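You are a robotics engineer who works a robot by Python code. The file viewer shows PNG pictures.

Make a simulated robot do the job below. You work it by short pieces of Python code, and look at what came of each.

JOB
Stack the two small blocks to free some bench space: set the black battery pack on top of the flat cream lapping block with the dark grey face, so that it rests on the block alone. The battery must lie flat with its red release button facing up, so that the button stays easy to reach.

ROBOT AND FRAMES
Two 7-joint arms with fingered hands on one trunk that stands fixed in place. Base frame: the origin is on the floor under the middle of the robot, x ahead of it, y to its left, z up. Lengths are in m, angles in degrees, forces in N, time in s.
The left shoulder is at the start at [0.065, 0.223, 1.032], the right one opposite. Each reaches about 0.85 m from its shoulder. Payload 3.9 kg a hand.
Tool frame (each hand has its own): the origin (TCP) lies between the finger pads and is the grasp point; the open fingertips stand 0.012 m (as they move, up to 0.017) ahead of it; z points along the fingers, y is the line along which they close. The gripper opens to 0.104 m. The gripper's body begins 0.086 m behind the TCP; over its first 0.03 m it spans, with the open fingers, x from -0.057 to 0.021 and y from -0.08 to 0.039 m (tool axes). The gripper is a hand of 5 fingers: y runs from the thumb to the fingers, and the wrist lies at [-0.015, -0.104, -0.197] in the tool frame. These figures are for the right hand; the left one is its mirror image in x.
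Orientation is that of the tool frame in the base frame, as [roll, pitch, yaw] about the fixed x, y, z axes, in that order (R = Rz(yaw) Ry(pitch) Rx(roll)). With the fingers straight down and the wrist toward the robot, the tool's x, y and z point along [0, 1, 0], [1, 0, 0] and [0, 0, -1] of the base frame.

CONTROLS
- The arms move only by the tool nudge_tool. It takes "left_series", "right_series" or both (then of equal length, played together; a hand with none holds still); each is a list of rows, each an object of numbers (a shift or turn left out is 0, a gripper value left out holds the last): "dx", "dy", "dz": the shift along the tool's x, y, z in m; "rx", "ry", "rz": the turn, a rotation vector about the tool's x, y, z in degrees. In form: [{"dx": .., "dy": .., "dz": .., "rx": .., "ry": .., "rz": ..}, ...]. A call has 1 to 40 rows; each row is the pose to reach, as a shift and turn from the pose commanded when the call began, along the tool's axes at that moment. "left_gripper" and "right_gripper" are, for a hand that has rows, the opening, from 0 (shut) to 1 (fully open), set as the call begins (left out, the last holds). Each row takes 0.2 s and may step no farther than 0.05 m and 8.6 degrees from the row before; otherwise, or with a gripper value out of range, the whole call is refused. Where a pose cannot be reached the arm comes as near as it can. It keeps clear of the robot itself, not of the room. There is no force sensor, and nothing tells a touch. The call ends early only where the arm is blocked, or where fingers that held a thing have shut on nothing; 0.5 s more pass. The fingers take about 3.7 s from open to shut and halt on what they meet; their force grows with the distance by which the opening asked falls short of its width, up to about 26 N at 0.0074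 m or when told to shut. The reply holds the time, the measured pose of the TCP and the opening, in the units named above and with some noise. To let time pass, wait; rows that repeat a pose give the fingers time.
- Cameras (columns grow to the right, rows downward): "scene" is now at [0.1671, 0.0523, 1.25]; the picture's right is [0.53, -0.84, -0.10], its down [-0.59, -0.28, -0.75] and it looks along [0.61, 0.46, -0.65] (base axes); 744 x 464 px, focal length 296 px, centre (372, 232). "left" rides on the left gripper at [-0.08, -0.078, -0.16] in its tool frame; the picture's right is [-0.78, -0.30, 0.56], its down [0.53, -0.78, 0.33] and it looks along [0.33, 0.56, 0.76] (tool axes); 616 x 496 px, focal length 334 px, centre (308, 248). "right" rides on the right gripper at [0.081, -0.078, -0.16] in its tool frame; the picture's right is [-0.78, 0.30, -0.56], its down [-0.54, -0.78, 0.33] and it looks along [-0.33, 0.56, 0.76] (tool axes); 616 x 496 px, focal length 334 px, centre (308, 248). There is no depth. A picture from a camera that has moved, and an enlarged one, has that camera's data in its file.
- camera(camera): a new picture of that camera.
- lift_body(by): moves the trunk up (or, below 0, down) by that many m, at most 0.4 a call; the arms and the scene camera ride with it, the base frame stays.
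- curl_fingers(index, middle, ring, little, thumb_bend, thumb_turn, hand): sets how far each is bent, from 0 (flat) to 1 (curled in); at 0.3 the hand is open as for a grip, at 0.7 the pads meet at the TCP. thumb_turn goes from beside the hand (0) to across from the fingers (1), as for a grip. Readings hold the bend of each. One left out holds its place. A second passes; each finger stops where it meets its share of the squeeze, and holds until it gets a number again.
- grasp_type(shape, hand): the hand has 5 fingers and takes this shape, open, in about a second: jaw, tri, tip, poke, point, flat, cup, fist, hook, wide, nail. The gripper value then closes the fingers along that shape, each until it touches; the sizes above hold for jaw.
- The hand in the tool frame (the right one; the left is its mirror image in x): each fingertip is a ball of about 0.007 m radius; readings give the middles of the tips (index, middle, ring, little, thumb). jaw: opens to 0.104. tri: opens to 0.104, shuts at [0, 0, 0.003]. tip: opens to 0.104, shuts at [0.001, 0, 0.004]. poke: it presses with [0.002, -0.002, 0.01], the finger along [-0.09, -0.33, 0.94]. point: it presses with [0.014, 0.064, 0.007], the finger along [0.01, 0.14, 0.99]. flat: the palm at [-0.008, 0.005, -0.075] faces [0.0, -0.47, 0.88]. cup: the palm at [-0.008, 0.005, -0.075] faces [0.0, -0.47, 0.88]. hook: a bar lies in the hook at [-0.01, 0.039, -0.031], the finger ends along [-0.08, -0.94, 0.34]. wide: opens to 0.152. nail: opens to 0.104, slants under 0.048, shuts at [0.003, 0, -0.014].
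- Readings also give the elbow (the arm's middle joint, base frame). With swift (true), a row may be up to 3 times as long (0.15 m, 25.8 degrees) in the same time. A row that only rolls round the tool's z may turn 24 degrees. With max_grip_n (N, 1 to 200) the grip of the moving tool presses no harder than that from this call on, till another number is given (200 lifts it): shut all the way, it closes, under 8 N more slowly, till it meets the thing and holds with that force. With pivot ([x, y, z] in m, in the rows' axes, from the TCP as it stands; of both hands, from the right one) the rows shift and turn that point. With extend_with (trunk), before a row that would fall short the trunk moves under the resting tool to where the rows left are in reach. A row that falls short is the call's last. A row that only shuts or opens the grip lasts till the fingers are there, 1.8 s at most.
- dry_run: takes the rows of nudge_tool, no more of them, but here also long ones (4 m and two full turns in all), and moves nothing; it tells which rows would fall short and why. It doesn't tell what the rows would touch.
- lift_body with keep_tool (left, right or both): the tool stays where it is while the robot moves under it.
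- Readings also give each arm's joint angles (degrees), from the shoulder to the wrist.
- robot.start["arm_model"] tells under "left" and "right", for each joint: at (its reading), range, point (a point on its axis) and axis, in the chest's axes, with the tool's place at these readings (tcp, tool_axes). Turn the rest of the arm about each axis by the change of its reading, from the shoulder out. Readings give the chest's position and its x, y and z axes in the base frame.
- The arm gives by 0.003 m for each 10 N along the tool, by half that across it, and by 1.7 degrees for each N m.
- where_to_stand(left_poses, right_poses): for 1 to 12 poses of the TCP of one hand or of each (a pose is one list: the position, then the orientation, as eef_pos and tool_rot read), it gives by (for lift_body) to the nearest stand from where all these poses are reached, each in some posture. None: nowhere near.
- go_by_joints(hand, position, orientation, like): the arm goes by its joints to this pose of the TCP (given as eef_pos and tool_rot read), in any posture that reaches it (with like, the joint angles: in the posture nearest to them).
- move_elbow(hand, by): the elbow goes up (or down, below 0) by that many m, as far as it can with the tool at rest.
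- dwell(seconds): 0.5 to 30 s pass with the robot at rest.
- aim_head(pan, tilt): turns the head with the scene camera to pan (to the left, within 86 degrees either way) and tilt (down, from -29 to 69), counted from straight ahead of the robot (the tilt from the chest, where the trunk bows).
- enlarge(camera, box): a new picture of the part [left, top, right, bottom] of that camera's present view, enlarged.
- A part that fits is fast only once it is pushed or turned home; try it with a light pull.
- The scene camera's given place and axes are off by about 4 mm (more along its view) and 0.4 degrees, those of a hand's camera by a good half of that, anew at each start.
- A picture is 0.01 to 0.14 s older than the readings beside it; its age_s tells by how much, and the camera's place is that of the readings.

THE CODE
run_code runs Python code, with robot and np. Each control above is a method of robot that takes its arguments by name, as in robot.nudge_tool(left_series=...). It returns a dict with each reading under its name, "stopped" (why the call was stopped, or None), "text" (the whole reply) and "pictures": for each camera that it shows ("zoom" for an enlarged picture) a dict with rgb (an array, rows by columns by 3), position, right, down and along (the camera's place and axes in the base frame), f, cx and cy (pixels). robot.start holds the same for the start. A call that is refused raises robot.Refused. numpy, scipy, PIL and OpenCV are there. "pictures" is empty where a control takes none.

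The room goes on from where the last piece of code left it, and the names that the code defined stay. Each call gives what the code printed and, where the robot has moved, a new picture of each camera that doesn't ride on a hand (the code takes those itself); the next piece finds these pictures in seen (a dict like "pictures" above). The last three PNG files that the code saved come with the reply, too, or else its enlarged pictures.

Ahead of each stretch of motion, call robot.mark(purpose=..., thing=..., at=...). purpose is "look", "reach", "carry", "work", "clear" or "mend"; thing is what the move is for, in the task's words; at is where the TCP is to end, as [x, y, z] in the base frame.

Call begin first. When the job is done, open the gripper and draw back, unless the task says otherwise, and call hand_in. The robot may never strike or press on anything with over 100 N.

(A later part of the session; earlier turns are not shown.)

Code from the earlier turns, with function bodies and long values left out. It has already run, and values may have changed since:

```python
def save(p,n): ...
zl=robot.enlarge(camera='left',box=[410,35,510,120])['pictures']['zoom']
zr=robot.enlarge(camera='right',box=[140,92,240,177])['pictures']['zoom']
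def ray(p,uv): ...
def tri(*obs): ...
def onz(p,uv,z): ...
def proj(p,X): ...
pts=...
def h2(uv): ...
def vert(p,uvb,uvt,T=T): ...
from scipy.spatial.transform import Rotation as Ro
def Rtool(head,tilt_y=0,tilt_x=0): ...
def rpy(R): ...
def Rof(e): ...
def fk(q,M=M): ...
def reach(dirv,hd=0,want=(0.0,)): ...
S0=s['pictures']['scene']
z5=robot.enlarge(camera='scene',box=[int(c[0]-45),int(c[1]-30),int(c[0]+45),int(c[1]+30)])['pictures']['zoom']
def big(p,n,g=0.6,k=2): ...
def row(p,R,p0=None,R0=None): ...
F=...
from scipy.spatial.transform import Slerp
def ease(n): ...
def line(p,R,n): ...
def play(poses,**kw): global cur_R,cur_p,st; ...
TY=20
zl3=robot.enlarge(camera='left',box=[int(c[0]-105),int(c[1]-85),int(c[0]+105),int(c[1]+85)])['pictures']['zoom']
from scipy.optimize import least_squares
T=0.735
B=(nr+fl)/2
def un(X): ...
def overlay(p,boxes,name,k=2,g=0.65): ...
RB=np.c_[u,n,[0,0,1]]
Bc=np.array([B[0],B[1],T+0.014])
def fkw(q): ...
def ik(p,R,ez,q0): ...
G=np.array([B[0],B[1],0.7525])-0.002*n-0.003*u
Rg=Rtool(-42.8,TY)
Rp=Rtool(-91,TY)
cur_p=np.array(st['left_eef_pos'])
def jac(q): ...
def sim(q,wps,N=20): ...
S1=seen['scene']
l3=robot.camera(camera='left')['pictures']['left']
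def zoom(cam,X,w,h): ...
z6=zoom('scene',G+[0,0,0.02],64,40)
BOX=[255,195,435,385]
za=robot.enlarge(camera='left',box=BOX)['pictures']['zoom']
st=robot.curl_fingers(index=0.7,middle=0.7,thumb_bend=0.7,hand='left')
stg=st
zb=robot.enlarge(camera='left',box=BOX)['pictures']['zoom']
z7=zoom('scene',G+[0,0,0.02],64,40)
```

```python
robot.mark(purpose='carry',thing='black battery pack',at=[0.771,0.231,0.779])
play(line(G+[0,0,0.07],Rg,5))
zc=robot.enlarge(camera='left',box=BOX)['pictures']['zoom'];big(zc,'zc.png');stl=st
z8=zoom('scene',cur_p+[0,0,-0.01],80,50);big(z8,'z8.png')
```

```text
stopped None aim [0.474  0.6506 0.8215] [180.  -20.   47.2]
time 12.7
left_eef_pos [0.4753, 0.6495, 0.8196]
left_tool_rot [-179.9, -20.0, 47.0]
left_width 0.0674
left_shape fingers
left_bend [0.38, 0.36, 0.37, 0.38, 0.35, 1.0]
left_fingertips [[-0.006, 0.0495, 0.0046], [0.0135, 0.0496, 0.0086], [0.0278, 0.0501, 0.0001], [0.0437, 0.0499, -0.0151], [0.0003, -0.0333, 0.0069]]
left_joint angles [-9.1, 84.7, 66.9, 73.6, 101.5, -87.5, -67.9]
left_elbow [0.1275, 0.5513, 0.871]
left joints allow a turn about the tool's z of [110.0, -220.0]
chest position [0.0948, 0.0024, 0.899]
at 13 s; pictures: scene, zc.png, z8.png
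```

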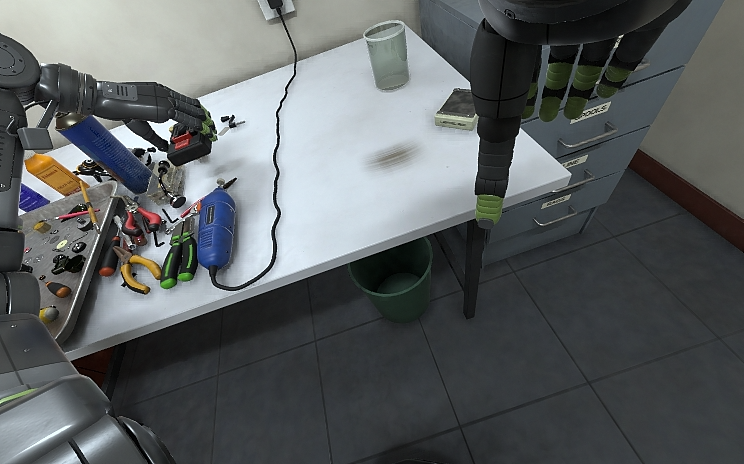

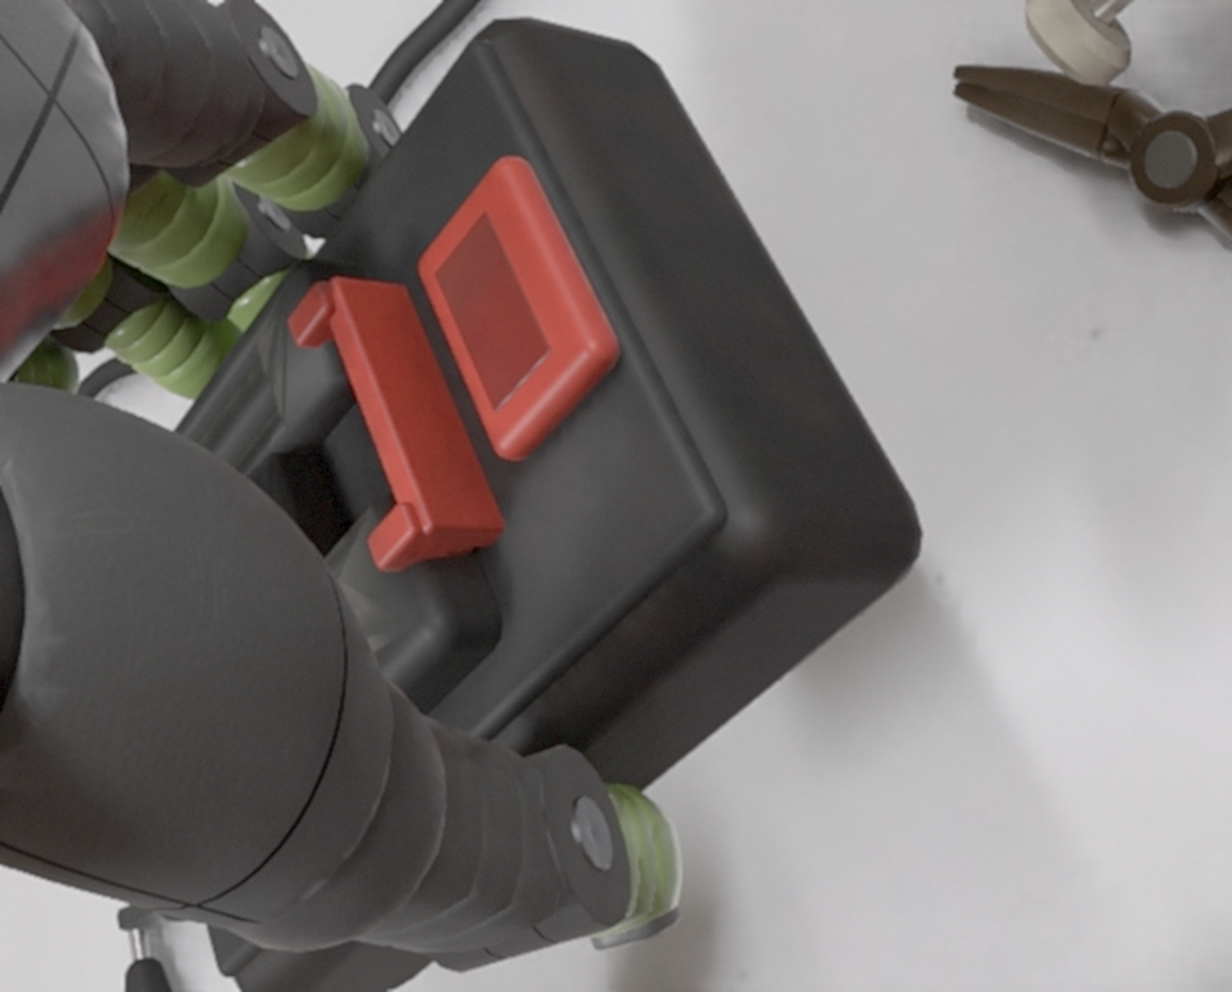

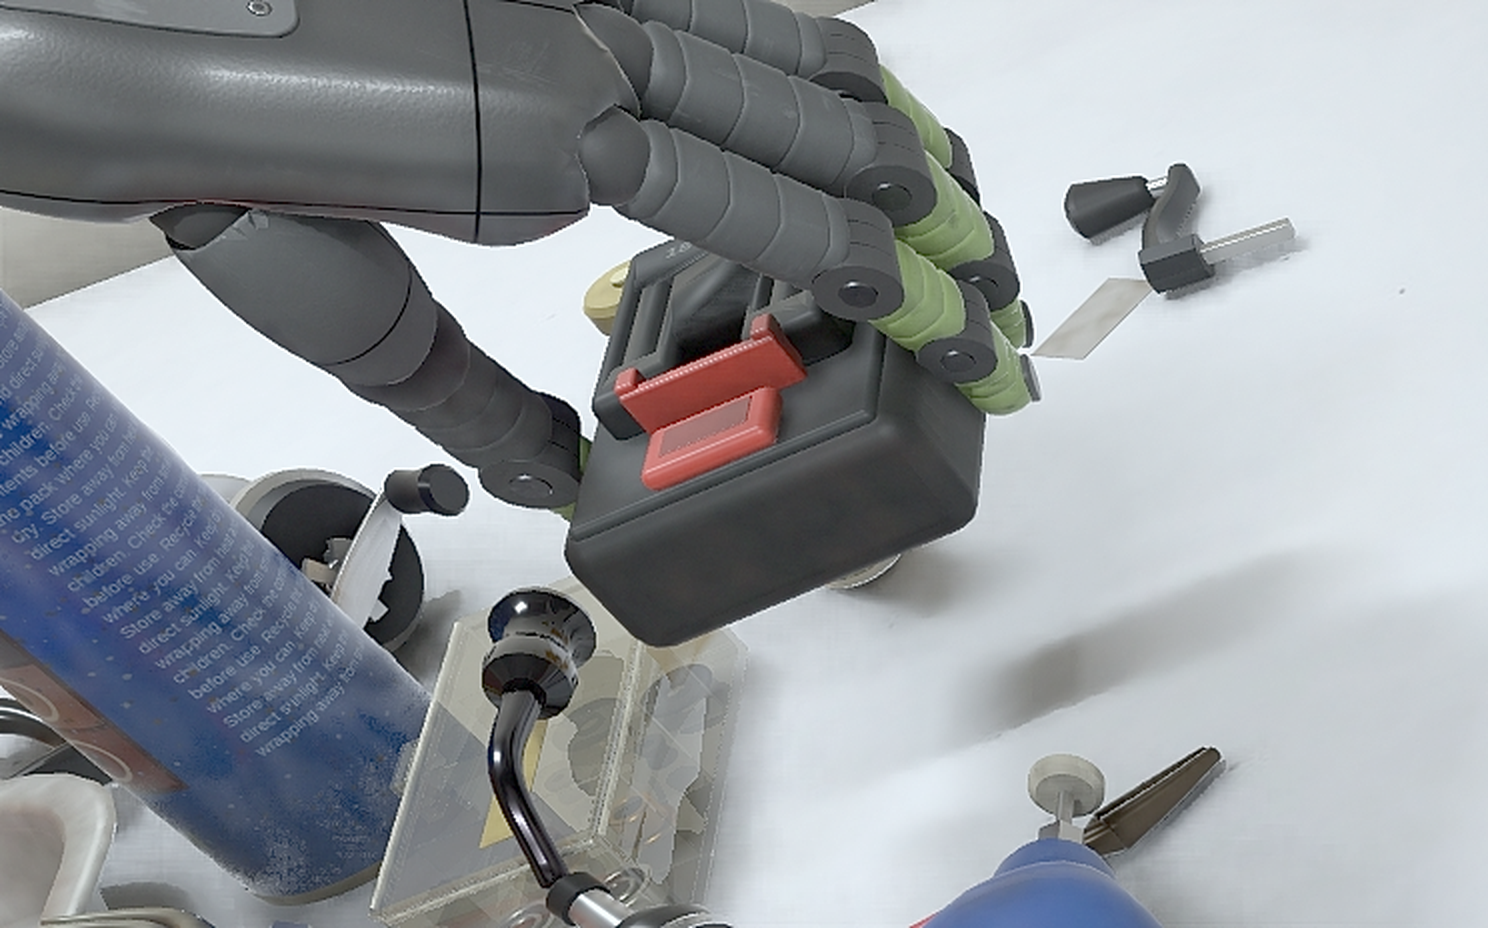

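```python
names=['plate nl','plate nr','btn nl','btn nr','btn fr','btn fl','tabL','tabR']
Ua=[(778,635),(532,105),(599,441),(535,290),(476,349),(537,504),(422,628),(341,381)]
Ub=[(724,522),(485,44),(551,355),(487,217),(435,278),(495,418),(389,539),(309,313)]
Uc=[(722,515),(484,38),(550,348),(485,210),(436,273),(495,410),(392,534),(311,309)]
U3=[(1036,558),(738,95),(857,397),(775,261),(712,308),(790,442),(688,545),(575,330)]
X=[]
for k,a,b in zip(names,Ua,U3):
    obs=[(za,h2(a)),(zl3,h2(b))]
    x0=tri(*obs)
    if k in F: obs+=[(z5,h2(F[k][1]))]
    x=tri(*obs);X.append(x[0]);print(k,x0[0],x)
X=np.array(X)
Xa=np.array([onz(za,h2(a),x[2]) for a,x in zip(Ua,X)]);Xb=np.array([onz(zb,h2(a),x[2]) for a,x in zip(Ub,X)])
print((Xb-Xa)@RB)
B0=np.array([B[0],B[1],T]);Xm=(Xa-B0)@RB
def pnp(obs,p0,R0):
    def f(v):
        R=Ro.from_rotvec(v[3:]).as_matrix()@R0;W=Xm@R.T+p0+v[:3]
        return np.concatenate([(proj(p,W)-np.array(U)/2).ravel() for p,U in obs])
    r=least_squares(f,np.zeros(6));return p0+r.x[:3],Ro.from_rotvec(r.x[3:]).as_matrix()@R0,np.abs(r.fun).max()
pb,Rb,e=pnp([(zb,Ub)],B0,RB);print(pb,rpy(Rb),e)
pc,Rc,e=pnp([(zc,Uc)],B0+[0,0,.07],RB);print(pc,rpy(Rc),e)
tp,tR=np.array(stl['left_eef_pos']),Rof(stl['left_tool_rot'])
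bt=tR.T@(pc-tp);Rbt=tR.T@Rc;print('in tool',bt,(pc-tp)@RB,(pb-np.array(stg['left_eef_pos']))@RB)
K=np.array([0.7735,0.224,0.7615])
Rp=Rtool(-91.5,TY);Pp=K-Rp@bt;print(Pp)
def carry(Pe,Re,N=16,arc=0.025):
    return [(p+np.array([0,0,arc*np.sin(np.pi*t)]),R) for (p,R),t in zip(line(Pe,Re,N),ease(N))]
ps=carry(Pp+[0,0,0.035],Rp)
print(robot.dry_run(left_series=[row(p,R) for p,R in ps]+[row(Pp,Rp)])['text'])
```

```text
plate nl [0.4208 0.6394 0.7614] (array([0.4199, 0.639 , 0.7635]), array([0.0009, 0.0006, 0.0007]))
plate nr [0.4654 0.5978 0.762 ] (array([0.4647, 0.5978, 0.763 ]), array([0.0005, 0.0003, 0.0002]))
btn nl [0.4395 0.6278 0.768 ] (array([0.4389, 0.6277, 0.7692]), array([0.0008, 0.0006, 0.0006]))
btn nr [0.4525 0.6158 0.7677] (array([0.4518, 0.6158, 0.7689]), array([0.0007, 0.0003, 0.0006]))
btn fr [0.4589 0.6227 0.7682] (array([0.4584, 0.6227, 0.7693]), array([0.0007, 0.0004, 0.0008]))
btn fl [0.4462 0.635  0.7677] (array([0.4462, 0.635 , 0.7677]), array([0.0004, 0.0004]))
tabL [0.4526 0.6488 0.773 ] (array([0.4514, 0.6484, 0.775 ]), array([0.001 , 0.0004, 0.001 ]))
tabR [0.4732 0.6292 0.7733] (array([0.4719, 0.6291, 0.7752]), array([0.001 , 0.0003, 0.001 ]))
[[ 0.0006 -0.0122  0.    ]
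 [ 0.0023 -0.013   0.    ]
 [ 0.0018 -0.0122  0.    ]
 [ 0.0024 -0.0127  0.    ]
 [ 0.0023 -0.0122  0.    ]
 [ 0.0017 -0.0121  0.    ]
 [ 0.0017 -0.0117  0.    ]
 [ 0.0023 -0.012   0.    ]]
[0.4826 0.6474 0.7359] [-0.282120808078048, 0.4157435758125162, 48.609637246718584] 1.2235243228691388
[0.4842 0.6474 0.802 ] [-0.24052385034427834, 2.0903234940179276, 48.60612131108327] 1.1907113346557594
in tool [-0.0018  0.008   0.0181] [ 0.0045 -0.008  -0.0176] [ 0.004  -0.0094 -0.0183]
[0.7692 0.2321 0.7791]
every row is in reach
left fingertips at the last pose, as now bent (base frame): [[0.762, 0.183, 0.769], [0.783, 0.183, 0.771], [0.793, 0.182, 0.784], [0.802, 0.181, 0.803], [0.771, 0.266, 0.77]]
at 13 s; pictures: scene
```

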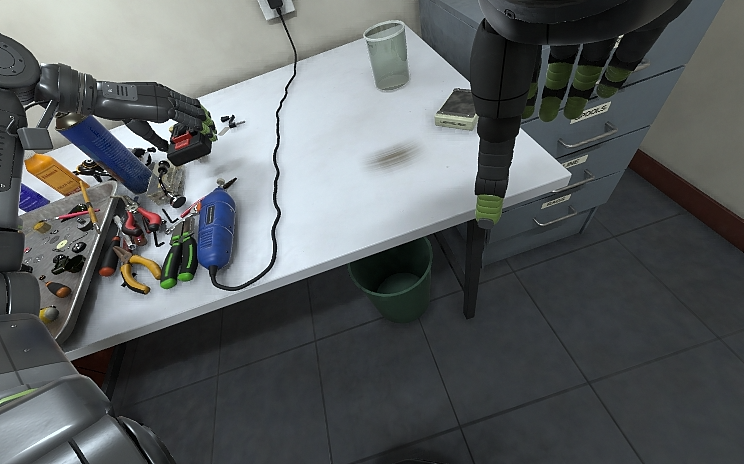

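```python
Rp=Rtool(-93,21.5);Pp=K-Rp@bt
ps=carry(Pp+[0,0,0.033],Rp,N=16,arc=0.03)
d=robot.dry_run(left_series=[row(p,R) for p,R in ps]+[row(Pp,Rp)])['text'];print(d)
if d.startswith('every'):
    robot.mark(purpose='carry',thing='black battery pack',at=[float(v) for v in Pp])
    play(ps);print(st['text'])
    l4=robot.camera(camera='left')['pictures']['left']
    zd=robot.enlarge(camera='left',box=[250,180,480,390])['pictures']['zoom'];big(zd,'zd.png')
    r4=robot.camera(camera='right')['pictures']['right'];print(proj(r4,K))
    z9=zoom('scene',K+[0,0,0.02],64,40);big(z9,'z9.png')
    big(r4,'r4.png',0.9)
```

```text
every row is in reach
left fingertips at the last pose, as now bent (base frame): [[0.761, 0.183, 0.769], [0.781, 0.183, 0.771], [0.791, 0.181, 0.785], [0.8, 0.181, 0.804], [0.772, 0.265, 0.77]]
stopped None aim [0.769  0.2323 0.812 ] [180.  -21.5  -3. ]
time 18.2
left_eef_pos [0.7705, 0.2313, 0.808]
left_tool_rot [-179.6, -21.3, -3.6]
left_width 0.0673
left_shape fingers
left_bend [0.37, 0.36, 0.37, 0.38, 0.35, 1.0]
left_fingertips [[-0.006, 0.0495, 0.0046], [0.0135, 0.0496, 0.0086], [0.0278, 0.0501, 0.0001], [0.0437, 0.0499, -0.0151], [0.0003, -0.0333, 0.0069]]
left_joint angles [110.4, 21.7, -33.8, 38.9, 77.6, -95.1, -87.5]
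left_elbow [0.4395, 0.3327, 0.876]
left joints allow a turn about the tool's z of [10.0, -210.0]
chest position [0.0961, 0.0011, 0.8995]
time: 18.2
left_eef_pos: [0.7705, 0.2313, 0.808]
left_tool_rot: [-179.6, -21.3, -3.6]
left_width: 0.0673
left_shape: fingers
left_bend: [0.37, 0.36, 0.37, 0.38, 0.35, 1.0]
left_fingertips: [[-0.006, 0.0495, 0.0046], [0.0135, 0.0496, 0.0086], [0.0278, 0.0501, 0.0001], [0.0437, 0.0499, -0.0151], [0.0003, -0.0333, 0.0069]]
left_joint angles: [110.4, 21.7, -33.8, 38.9, 77.6, -95.1, -87.5]
left_elbow: [0.4395, 0.3327, 0.876]
right_eef_pos: [0.4636, 0.0795, 0.9213]
right_tool_rot: [-179.8, 0.2, 90.0]
right_width: 0.1037
right_shape: jaw
right_bend: [0.3, 0.3, 0.3, 0.3, 0.3, 0.97]
right_fingertips: [[0.0064, 0.0579, 0.0028], [-0.0108, 0.059, 0.0036], [-0.0278, 0.0588, -0.0002], [-0.0438, 0.0571, -0.0191], [-0.0003, -0.0592, 0.0022]]
right_joint angles: [142.8, 3.2, -71.2, 100.0, -96.3, 109.6, -85.9]
right_elbow: [0.414, -0.2234, 1.0464]
left joints allow a turn about the tool's z of: [10.0, -210.0]
trunk travel left (down, up): [-0.041, 0.35]
chest position: [0.0961, 0.0011, 0.8995]
chest axes: [[0.9063, -0.0006, -0.4226], [0.0, 1.0, -0.0016], [0.4226, 0.0014, 0.9063]]
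head pan, tilt: [32.7, 31.2]
[222.0734  73.2232]
at 18 s; pictures: scene, zd.png, z9.png, r4.png
```

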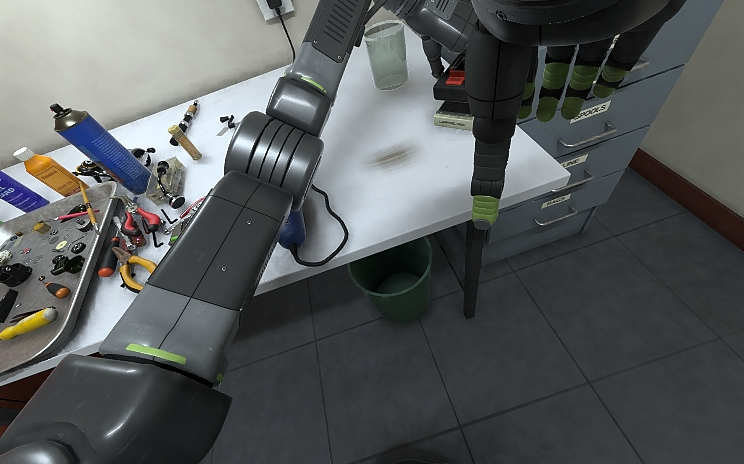

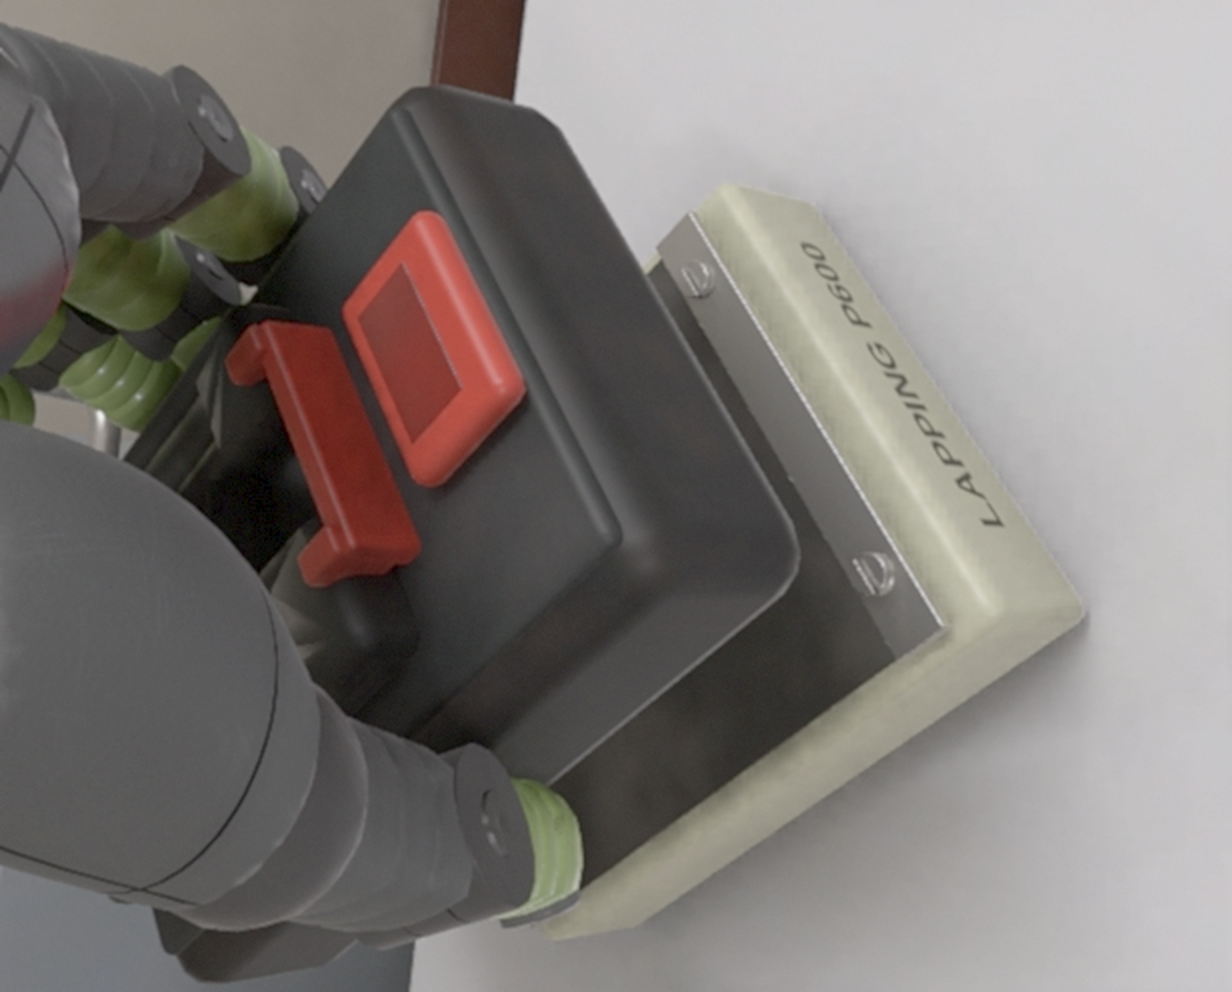

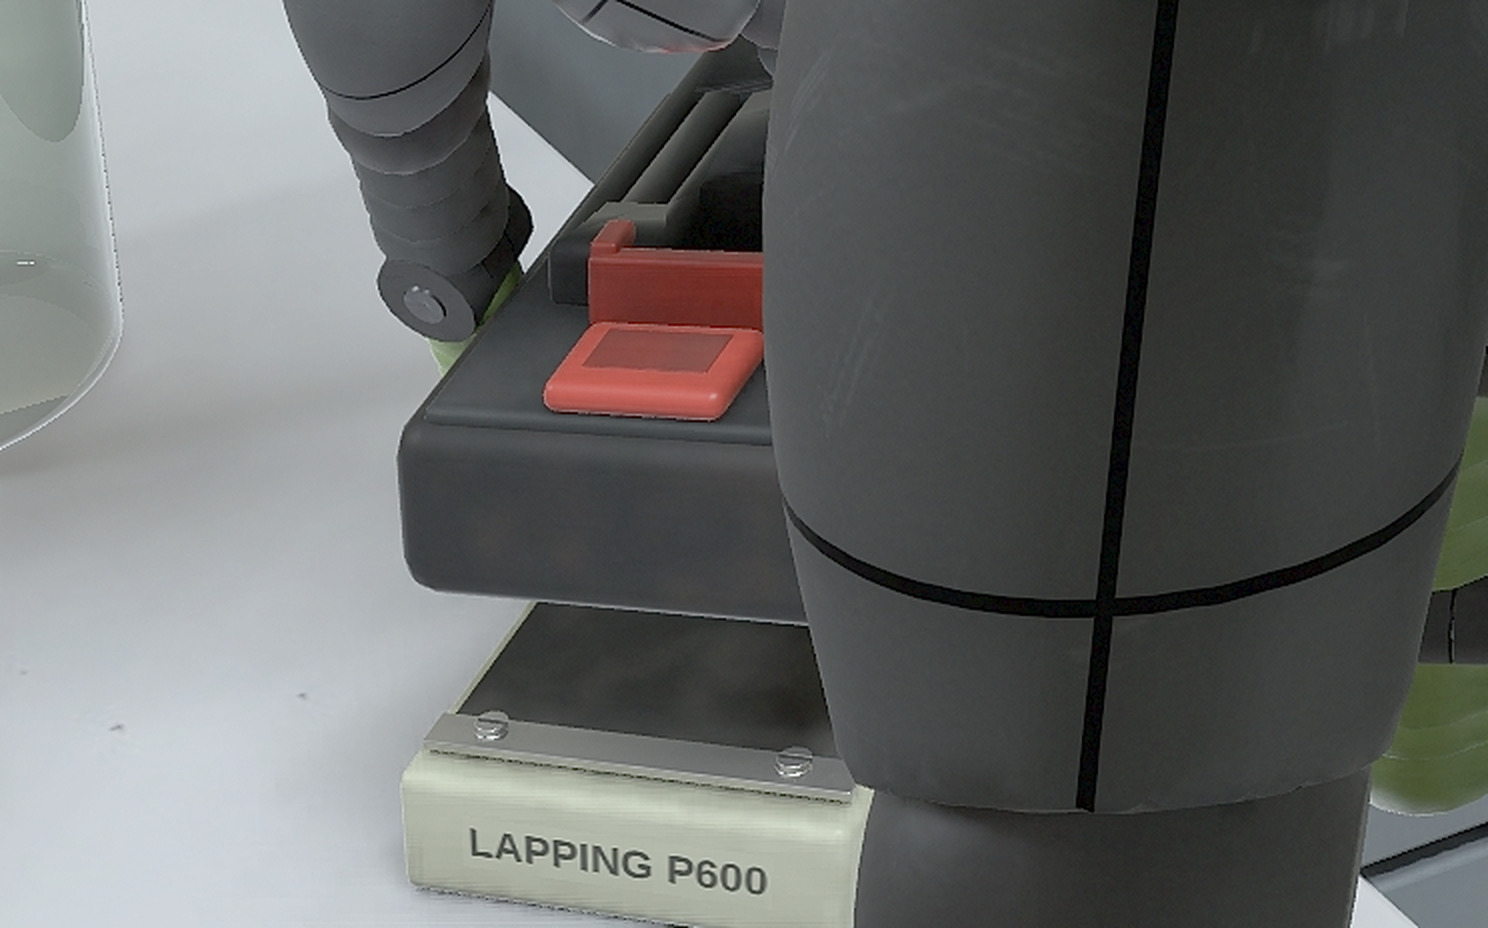

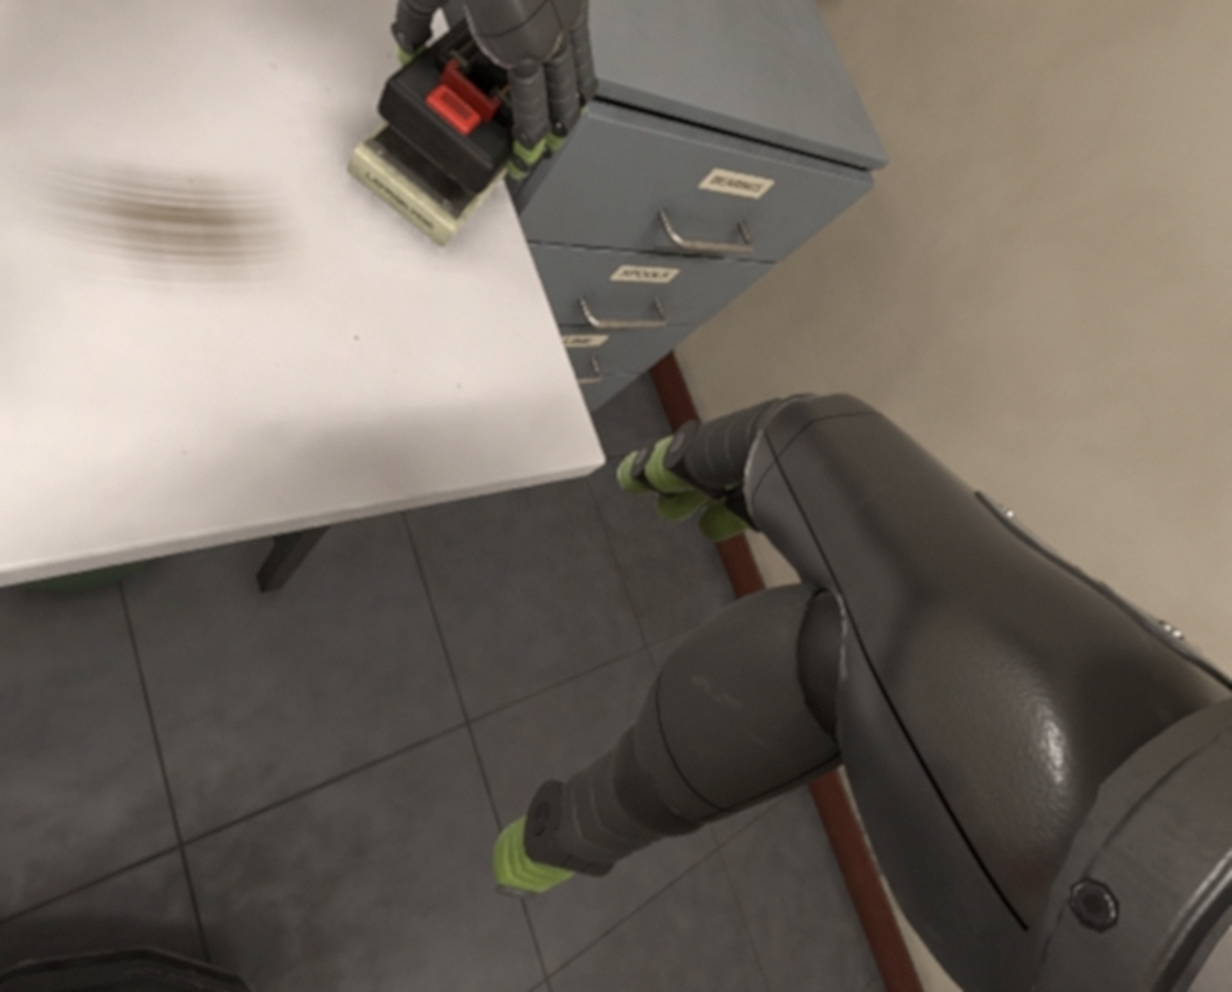

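```python
S2=seen['scene']
zr2=zoom('right',K+[0,0,0.015],62,50);big(zr2,'zr2.png')
z10=robot.enlarge(camera='scene',box=[90,140,380,320])['pictures']['zoom'];big(z10,'z10.png',0.8)
Ud=[(619,540),(402,106),(462,389),(402,264),(358,320),(412,442),(321,555),(247,353)]
pd,Rd,e=pnp([(zd,Ud)],K+[0,0,.03],np.eye(3));print('battery',pd,rpy(Rd),e)
for k,a,b in [('screw nearL',(873,571),(491,722)),('screw nearR',(697,277),(794,759))]:
    print(k,tri((zd,h2(a)),(z9,h2(b)),(zl,pts[k][1]),(zr,pts[k][2])),tri((zd,h2(a)),(zl,pts[k][1]))[0],tri((zd,h2(a)),(z9,h2(b)))[0])
for i,b in [(0,(425,417)),(2,(581,365)),(3,(708,373)),(4,(732,335)),(5,(609,328))]:
    x=tri((zd,h2(Ud[i])),(z9,h2(b)));print(names[i],x,x[0]-(pd+Rd@Xm[i]))
print('bottom corner',tri((zd,h2((1087,615))),(z9,h2((410,886)))))
```

```text
battery [0.7722 0.2193 0.7869] [-0.8446343701511805, 1.1093142338901718, -2.185921752462039] 1.8331849331077308
screw nearL (array([0.7331, 0.2493, 0.764 ]), array([0.001 , 0.0011, 0.0028, 0.0013])) [0.7256 0.2535 0.776 ] [0.7318 0.249  0.7642]
screw nearR (array([0.7319, 0.2017, 0.7637]), array([0.0007, 0.0013, 0.0029, 0.0017])) [0.7277 0.2058 0.7713] [0.7307 0.2019 0.7638]
plate nl (array([0.7231, 0.2525, 0.8167]), array([0.0006, 0.0006])) [-0.0016  0.0011  0.0008]
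btn nl (array([0.7271, 0.2313, 0.8229]), array([0.0006, 0.0006])) [-0.0015  0.0016  0.001 ]
btn nr (array([0.7271, 0.2136, 0.8227]), array([0.0007, 0.0007])) [-0.001   0.0012  0.0008]
btn fr (array([0.7362, 0.2137, 0.8229]), array([0.0006, 0.0006])) [-0.0013  0.0017  0.0008]
btn fl (array([0.7362, 0.2309, 0.8231]), array([0.0006, 0.0006])) [-0.0034  0.0024  0.003 ]
bottom corner (array([0.7241, 0.2603, 0.7394]), array([0.0008, 0.0008]))
at 18 s; pictures: zr2.png, z10.png
```

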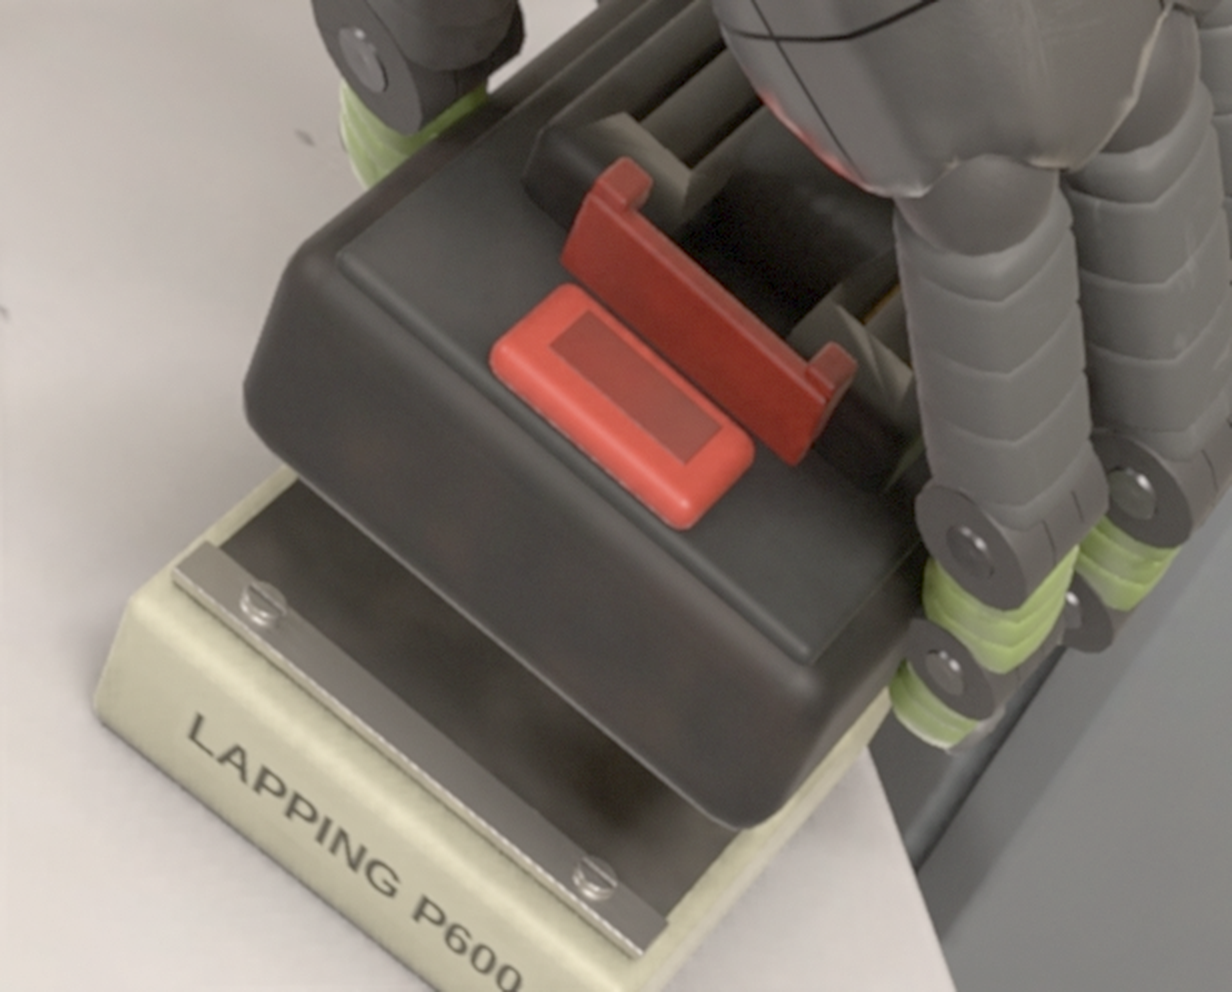

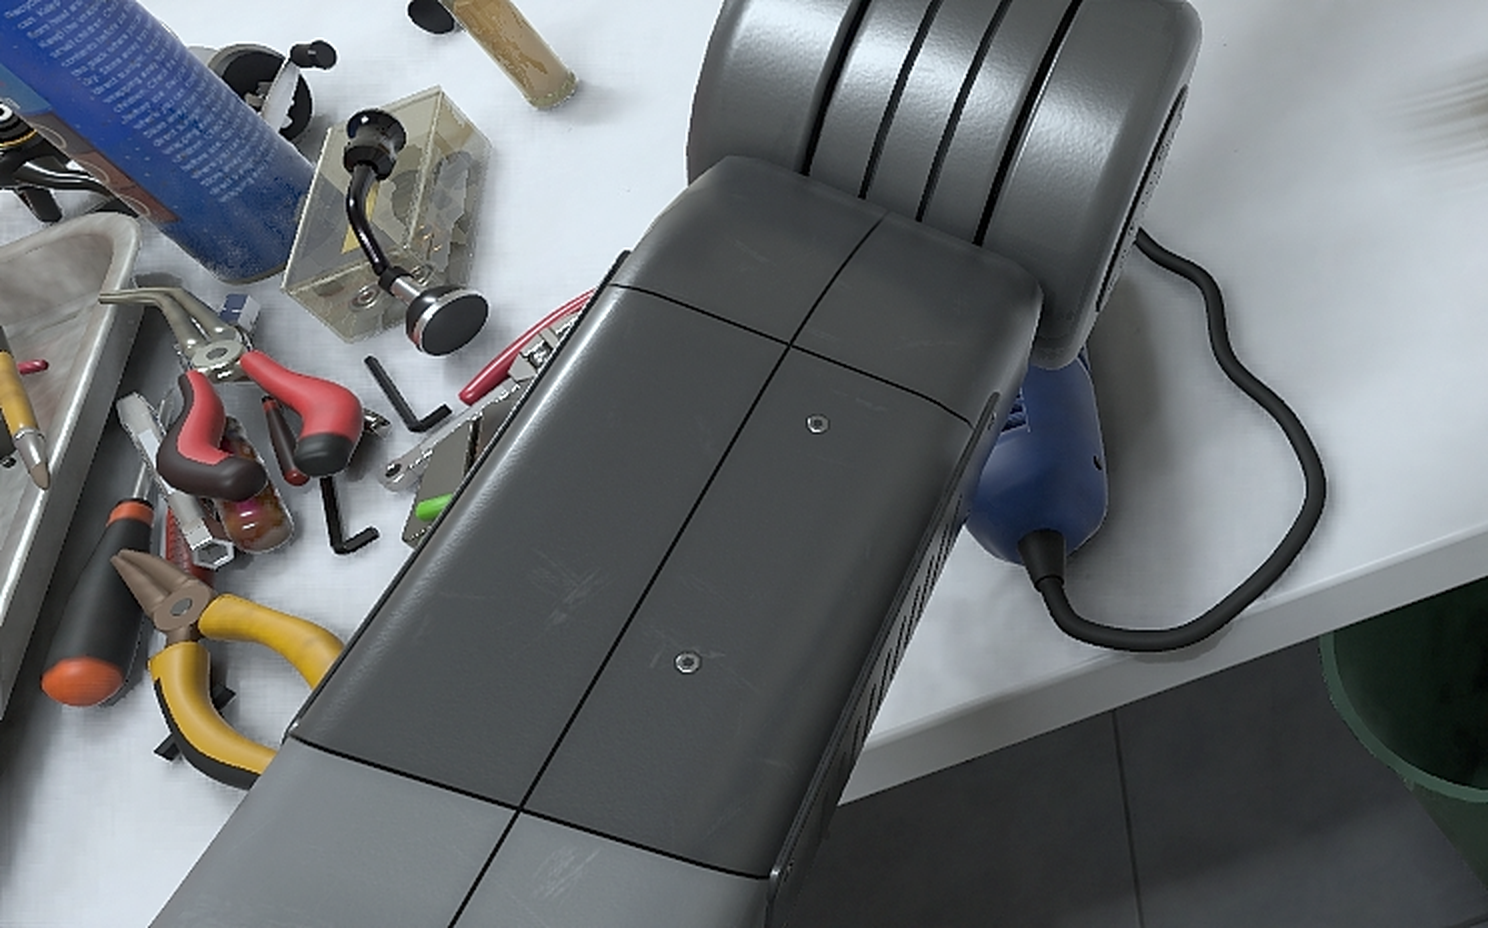

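```python
p_before=np.array(st['left_eef_pos'])
goal=p_before+np.array([-0.0016,0.0038,-0.026])
robot.mark(purpose='mend',thing='elbow clear of the rotary tool',at=[float(v) for v in p_before])
st=robot.move_elbow(hand='left',by=0.06);print(st['text'])
pm=np.array(st['left_eef_pos']);print(pm-p_before)
if np.linalg.norm(pm-p_before)<0.006:
    cur_p=pm;cur_R=Rof(st['left_tool_rot'])
    Rl=Ro.from_euler('xyz',[0.4,-0.6,0.5],degrees=True).as_matrix()@cur_R
    robot.mark(purpose='carry',thing='black battery pack',at=[float(v) for v in goal])
    play(line(goal,Rl,5))
ze=robot.enlarge(camera='left',box=[250,180,480,390])['pictures']['zoom'];big(ze,'ze.png')
z11=zoom('scene',K+[0,0,0.01],64,40);big(z11,'z11.png')
zr3=zoom('right',K+[0,0,0.005],62,50);big(zr3,'zr3.png')
```

```text
time: 20.1
left_eef_pos: [0.7708, 0.2318, 0.8082]
left_tool_rot: [-179.6, -21.3, -3.5]
left_width: 0.0673
left_shape: fingers
left_bend: [0.37, 0.36, 0.37, 0.38, 0.35, 1.0]
left_fingertips: [[-0.006, 0.0495, 0.0046], [0.0135, 0.0496, 0.0086], [0.0278, 0.0501, 0.0001], [0.0437, 0.0499, -0.0151], [0.0003, -0.0333, 0.0069]]
left_joint angles: [125.2, 29.3, -87.0, 38.7, 124.2, -79.0, -90.7]
left_elbow: [0.4186, 0.3678, 0.9369]
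right_eef_pos: [0.4639, 0.0792, 0.921]
right_tool_rot: [-179.8, 0.2, 89.9]
right_width: 0.1037
right_shape: jaw
right_bend: [0.3, 0.3, 0.3, 0.3, 0.3, 0.97]
right_fingertips: [[0.0064, 0.0579, 0.0028], [-0.0108, 0.059, 0.0036], [-0.0278, 0.0588, -0.0002], [-0.0438, 0.0571, -0.0191], [-0.0003, -0.0592, 0.0022]]
right_joint angles: [142.8, 3.3, -71.2, 100.0, -96.3, 109.6, -85.9]
right_elbow: [0.4124, -0.2224, 1.0438]
trunk travel left (down, up): [-0.041, 0.35]
chest position: [0.0962, 0.0011, 0.8992]
chest axes: [[0.9061, -0.0006, -0.423], [0.0, 1.0, -0.0016], [0.423, 0.0014, 0.9061]]
head pan, tilt: [32.7, 31.2]
[0.0003 0.0005 0.0002]
stopped None aim [0.7689 0.2351 0.782 ] [-179.1  -21.9   -3.2]
time 21.8
left_eef_pos [0.7664, 0.2353, 0.7802]
left_tool_rot [-179.4, -21.6, -2.9]
left_width 0.0673
left_shape fingers
left_bend [0.37, 0.36, 0.37, 0.38, 0.35, 1.0]
left_fingertips [[-0.006, 0.0495, 0.0046], [0.0135, 0.0496, 0.0086], [0.0278, 0.0501, 0.0001], [0.0437, 0.0499, -0.0151], [0.0003, -0.0333, 0.0069]]
left_joint angles [122.5, 32.4, -86.6, 44.4, 122.7, -75.2, -89.5]
left_elbow [0.4134, 0.3781, 0.9255]
left joints allow a turn about the tool's z of [20.0, -50.0]
chest position [0.0961, 0.0012, 0.8993]
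at 22 s; pictures: scene, ze.png, z11.png, zr3.png
```

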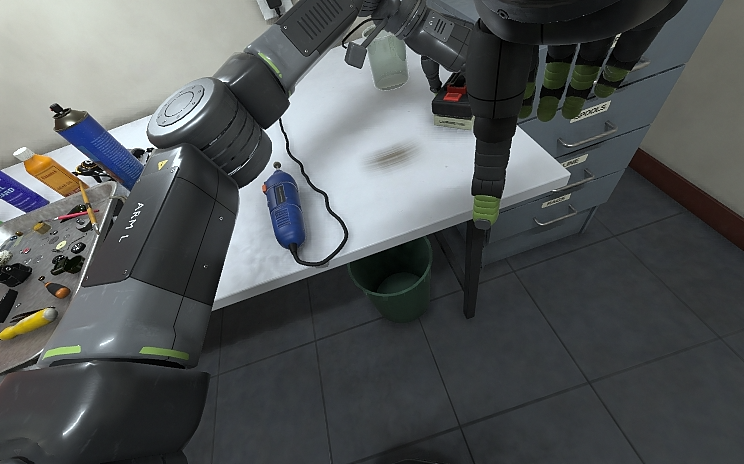

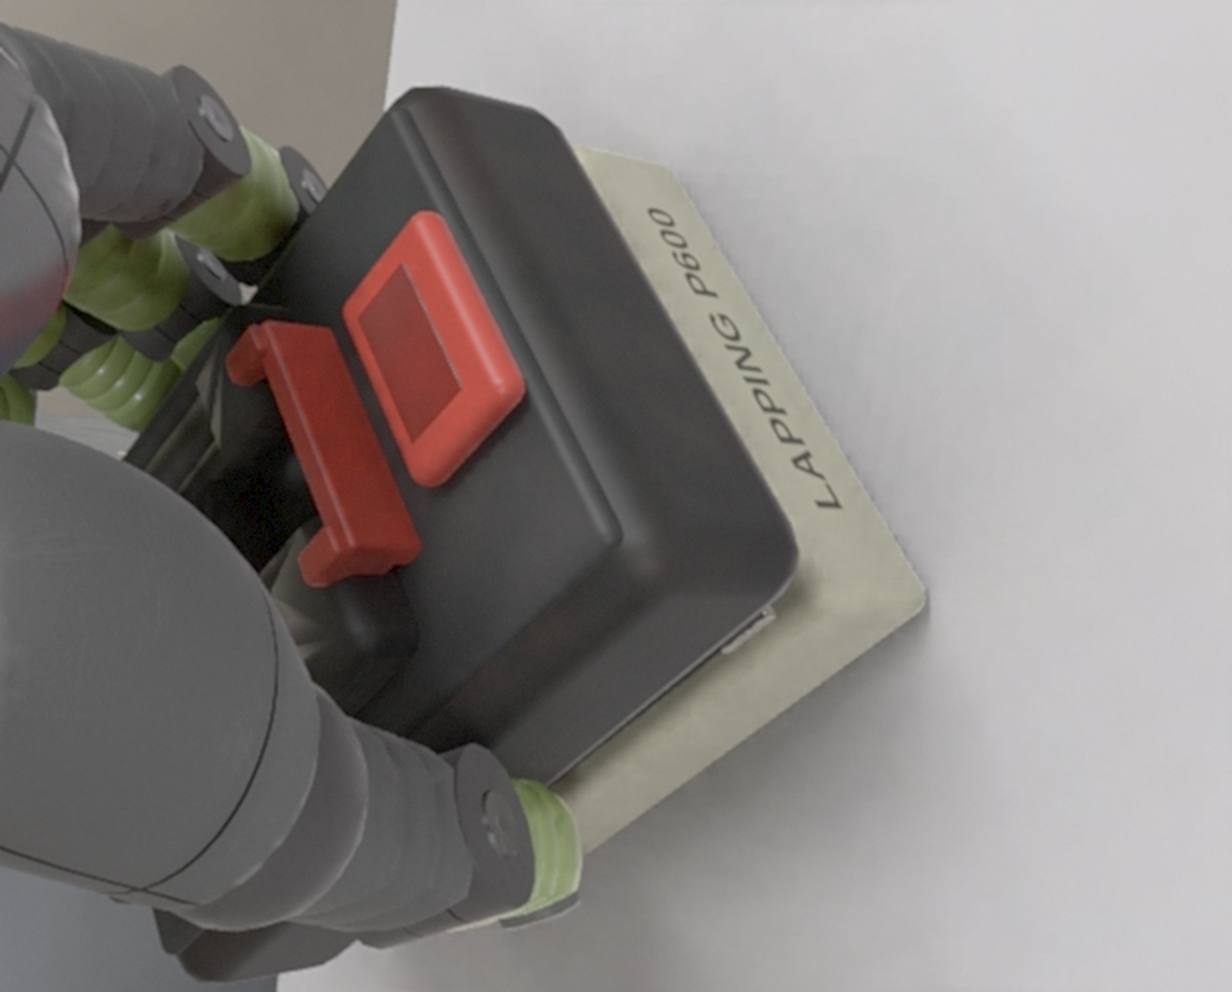

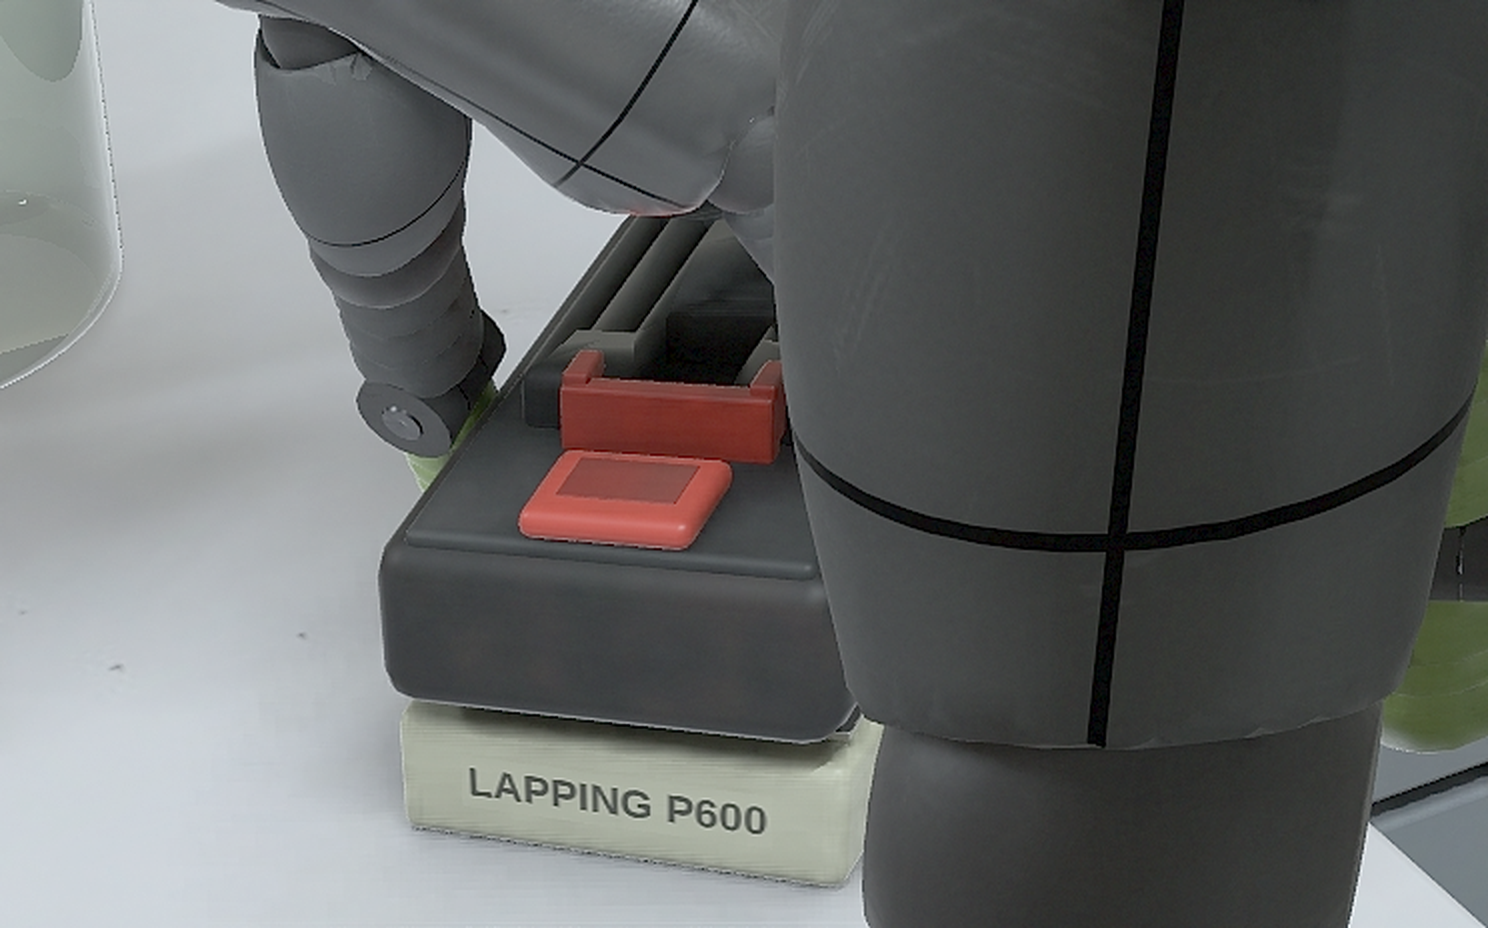

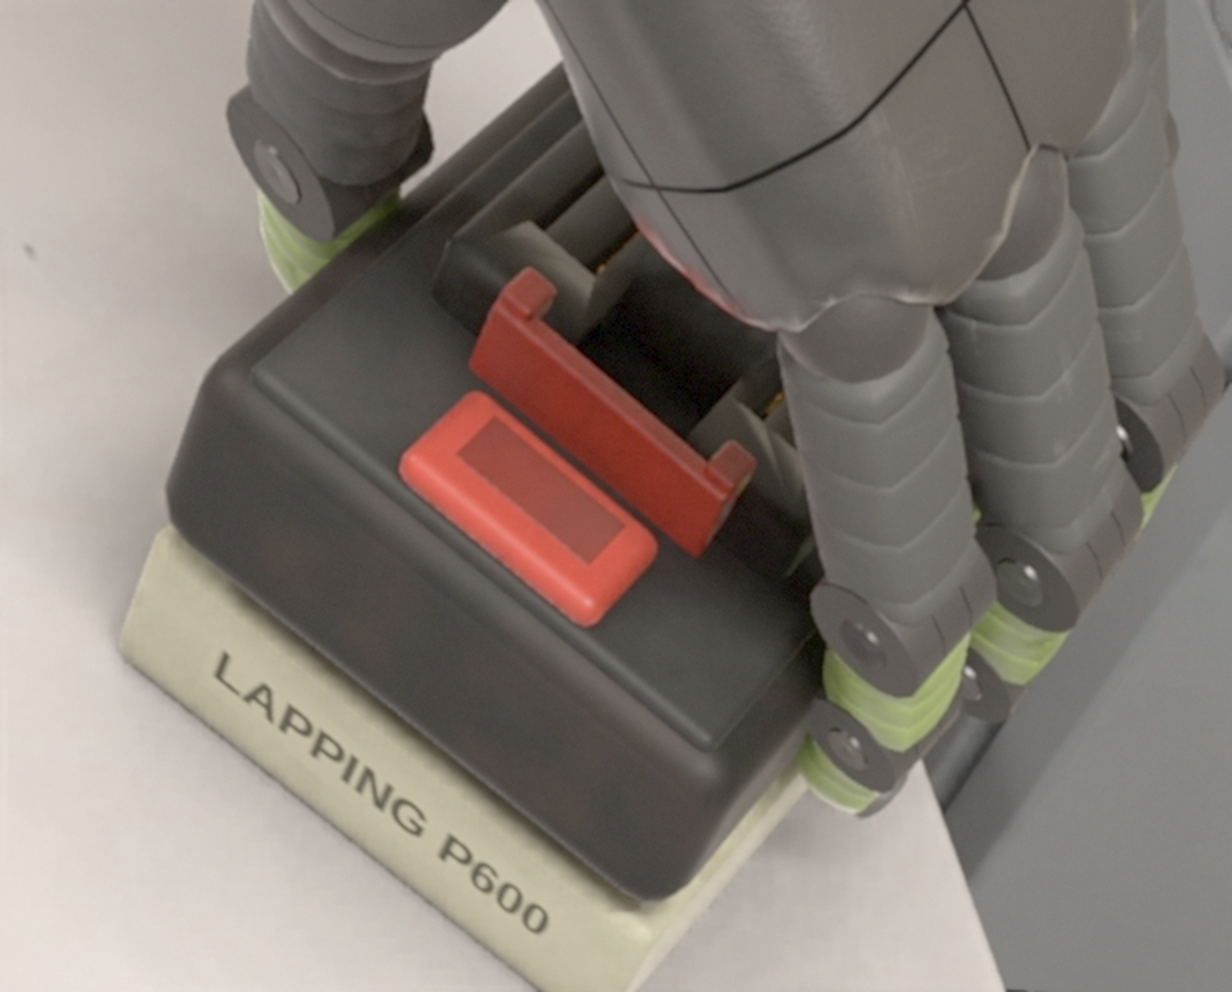

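```python
play(line(cur_p+[0,0,-0.002],cur_R,1))
robot.mark(purpose='clear',thing='black battery pack',at=[0.745,0.24,0.855])
st=robot.curl_fingers(index=0.3,middle=0.3,ring=0.3,little=0.3,thumb_bend=0.3,hand='left')
print(st['left_eef_pos'],st['left_width'],st['left_fingertips'])
zf=robot.enlarge(camera='left',box=[250,180,480,390])['pictures']['zoom'];big(zf,'zf.png')
if st['left_width']>0.09:
    ps=[(cur_p+np.array([-0.024*t*t,0.003*t*t,0.075*t]),cur_R) for t in ease(6)]
    d=robot.dry_run(left_series=[row(p,R) for p,R in ps])['text'];print(d)
    if d.startswith('every'): play(ps)
zr4=zoom('right',K+[0,0,0.015],62,50);big(zr4,'zr4.png')
z12=robot.enlarge(camera='scene',box=[205,145,385,280])['pictures']['zoom'];big(z12,'z12.png',0.8)
```

```text
stopped None aim [0.7689 0.2351 0.78  ] [-179.1  -21.9   -3.2]
time 22.3
left_eef_pos [0.7665, 0.2346, 0.779]
left_tool_rot [-179.3, -21.6, -3.0]
left_width 0.0673
left_shape fingers
left_bend [0.37, 0.36, 0.37, 0.38, 0.35, 1.0]
left_fingertips [[-0.006, 0.0495, 0.0046], [0.0135, 0.0496, 0.0086], [0.0278, 0.0501, 0.0001], [0.0437, 0.0499, -0.0151], [0.0003, -0.0333, 0.0069]]
left_joint angles [122.3, 32.4, -86.5, 44.5, 122.7, -75.1, -89.5]
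left_elbow [0.4163, 0.3793, 0.9228]
left joints allow a turn about the tool's z of [20.0, -50.0]
chest position [0.0961, 0.0012, 0.8992]
[0.7665, 0.236, 0.7793] 0.0792 [[-0.0076, 0.0613, 0.002], [0.0141, 0.0572, 0.0093], [0.028, 0.059, -0.0001], [0.0431, 0.0563, -0.0183], [0.0029, -0.0328, 0.0056]]
at 24 s; pictures: scene, zf.png, zr4.png, z12.png
```

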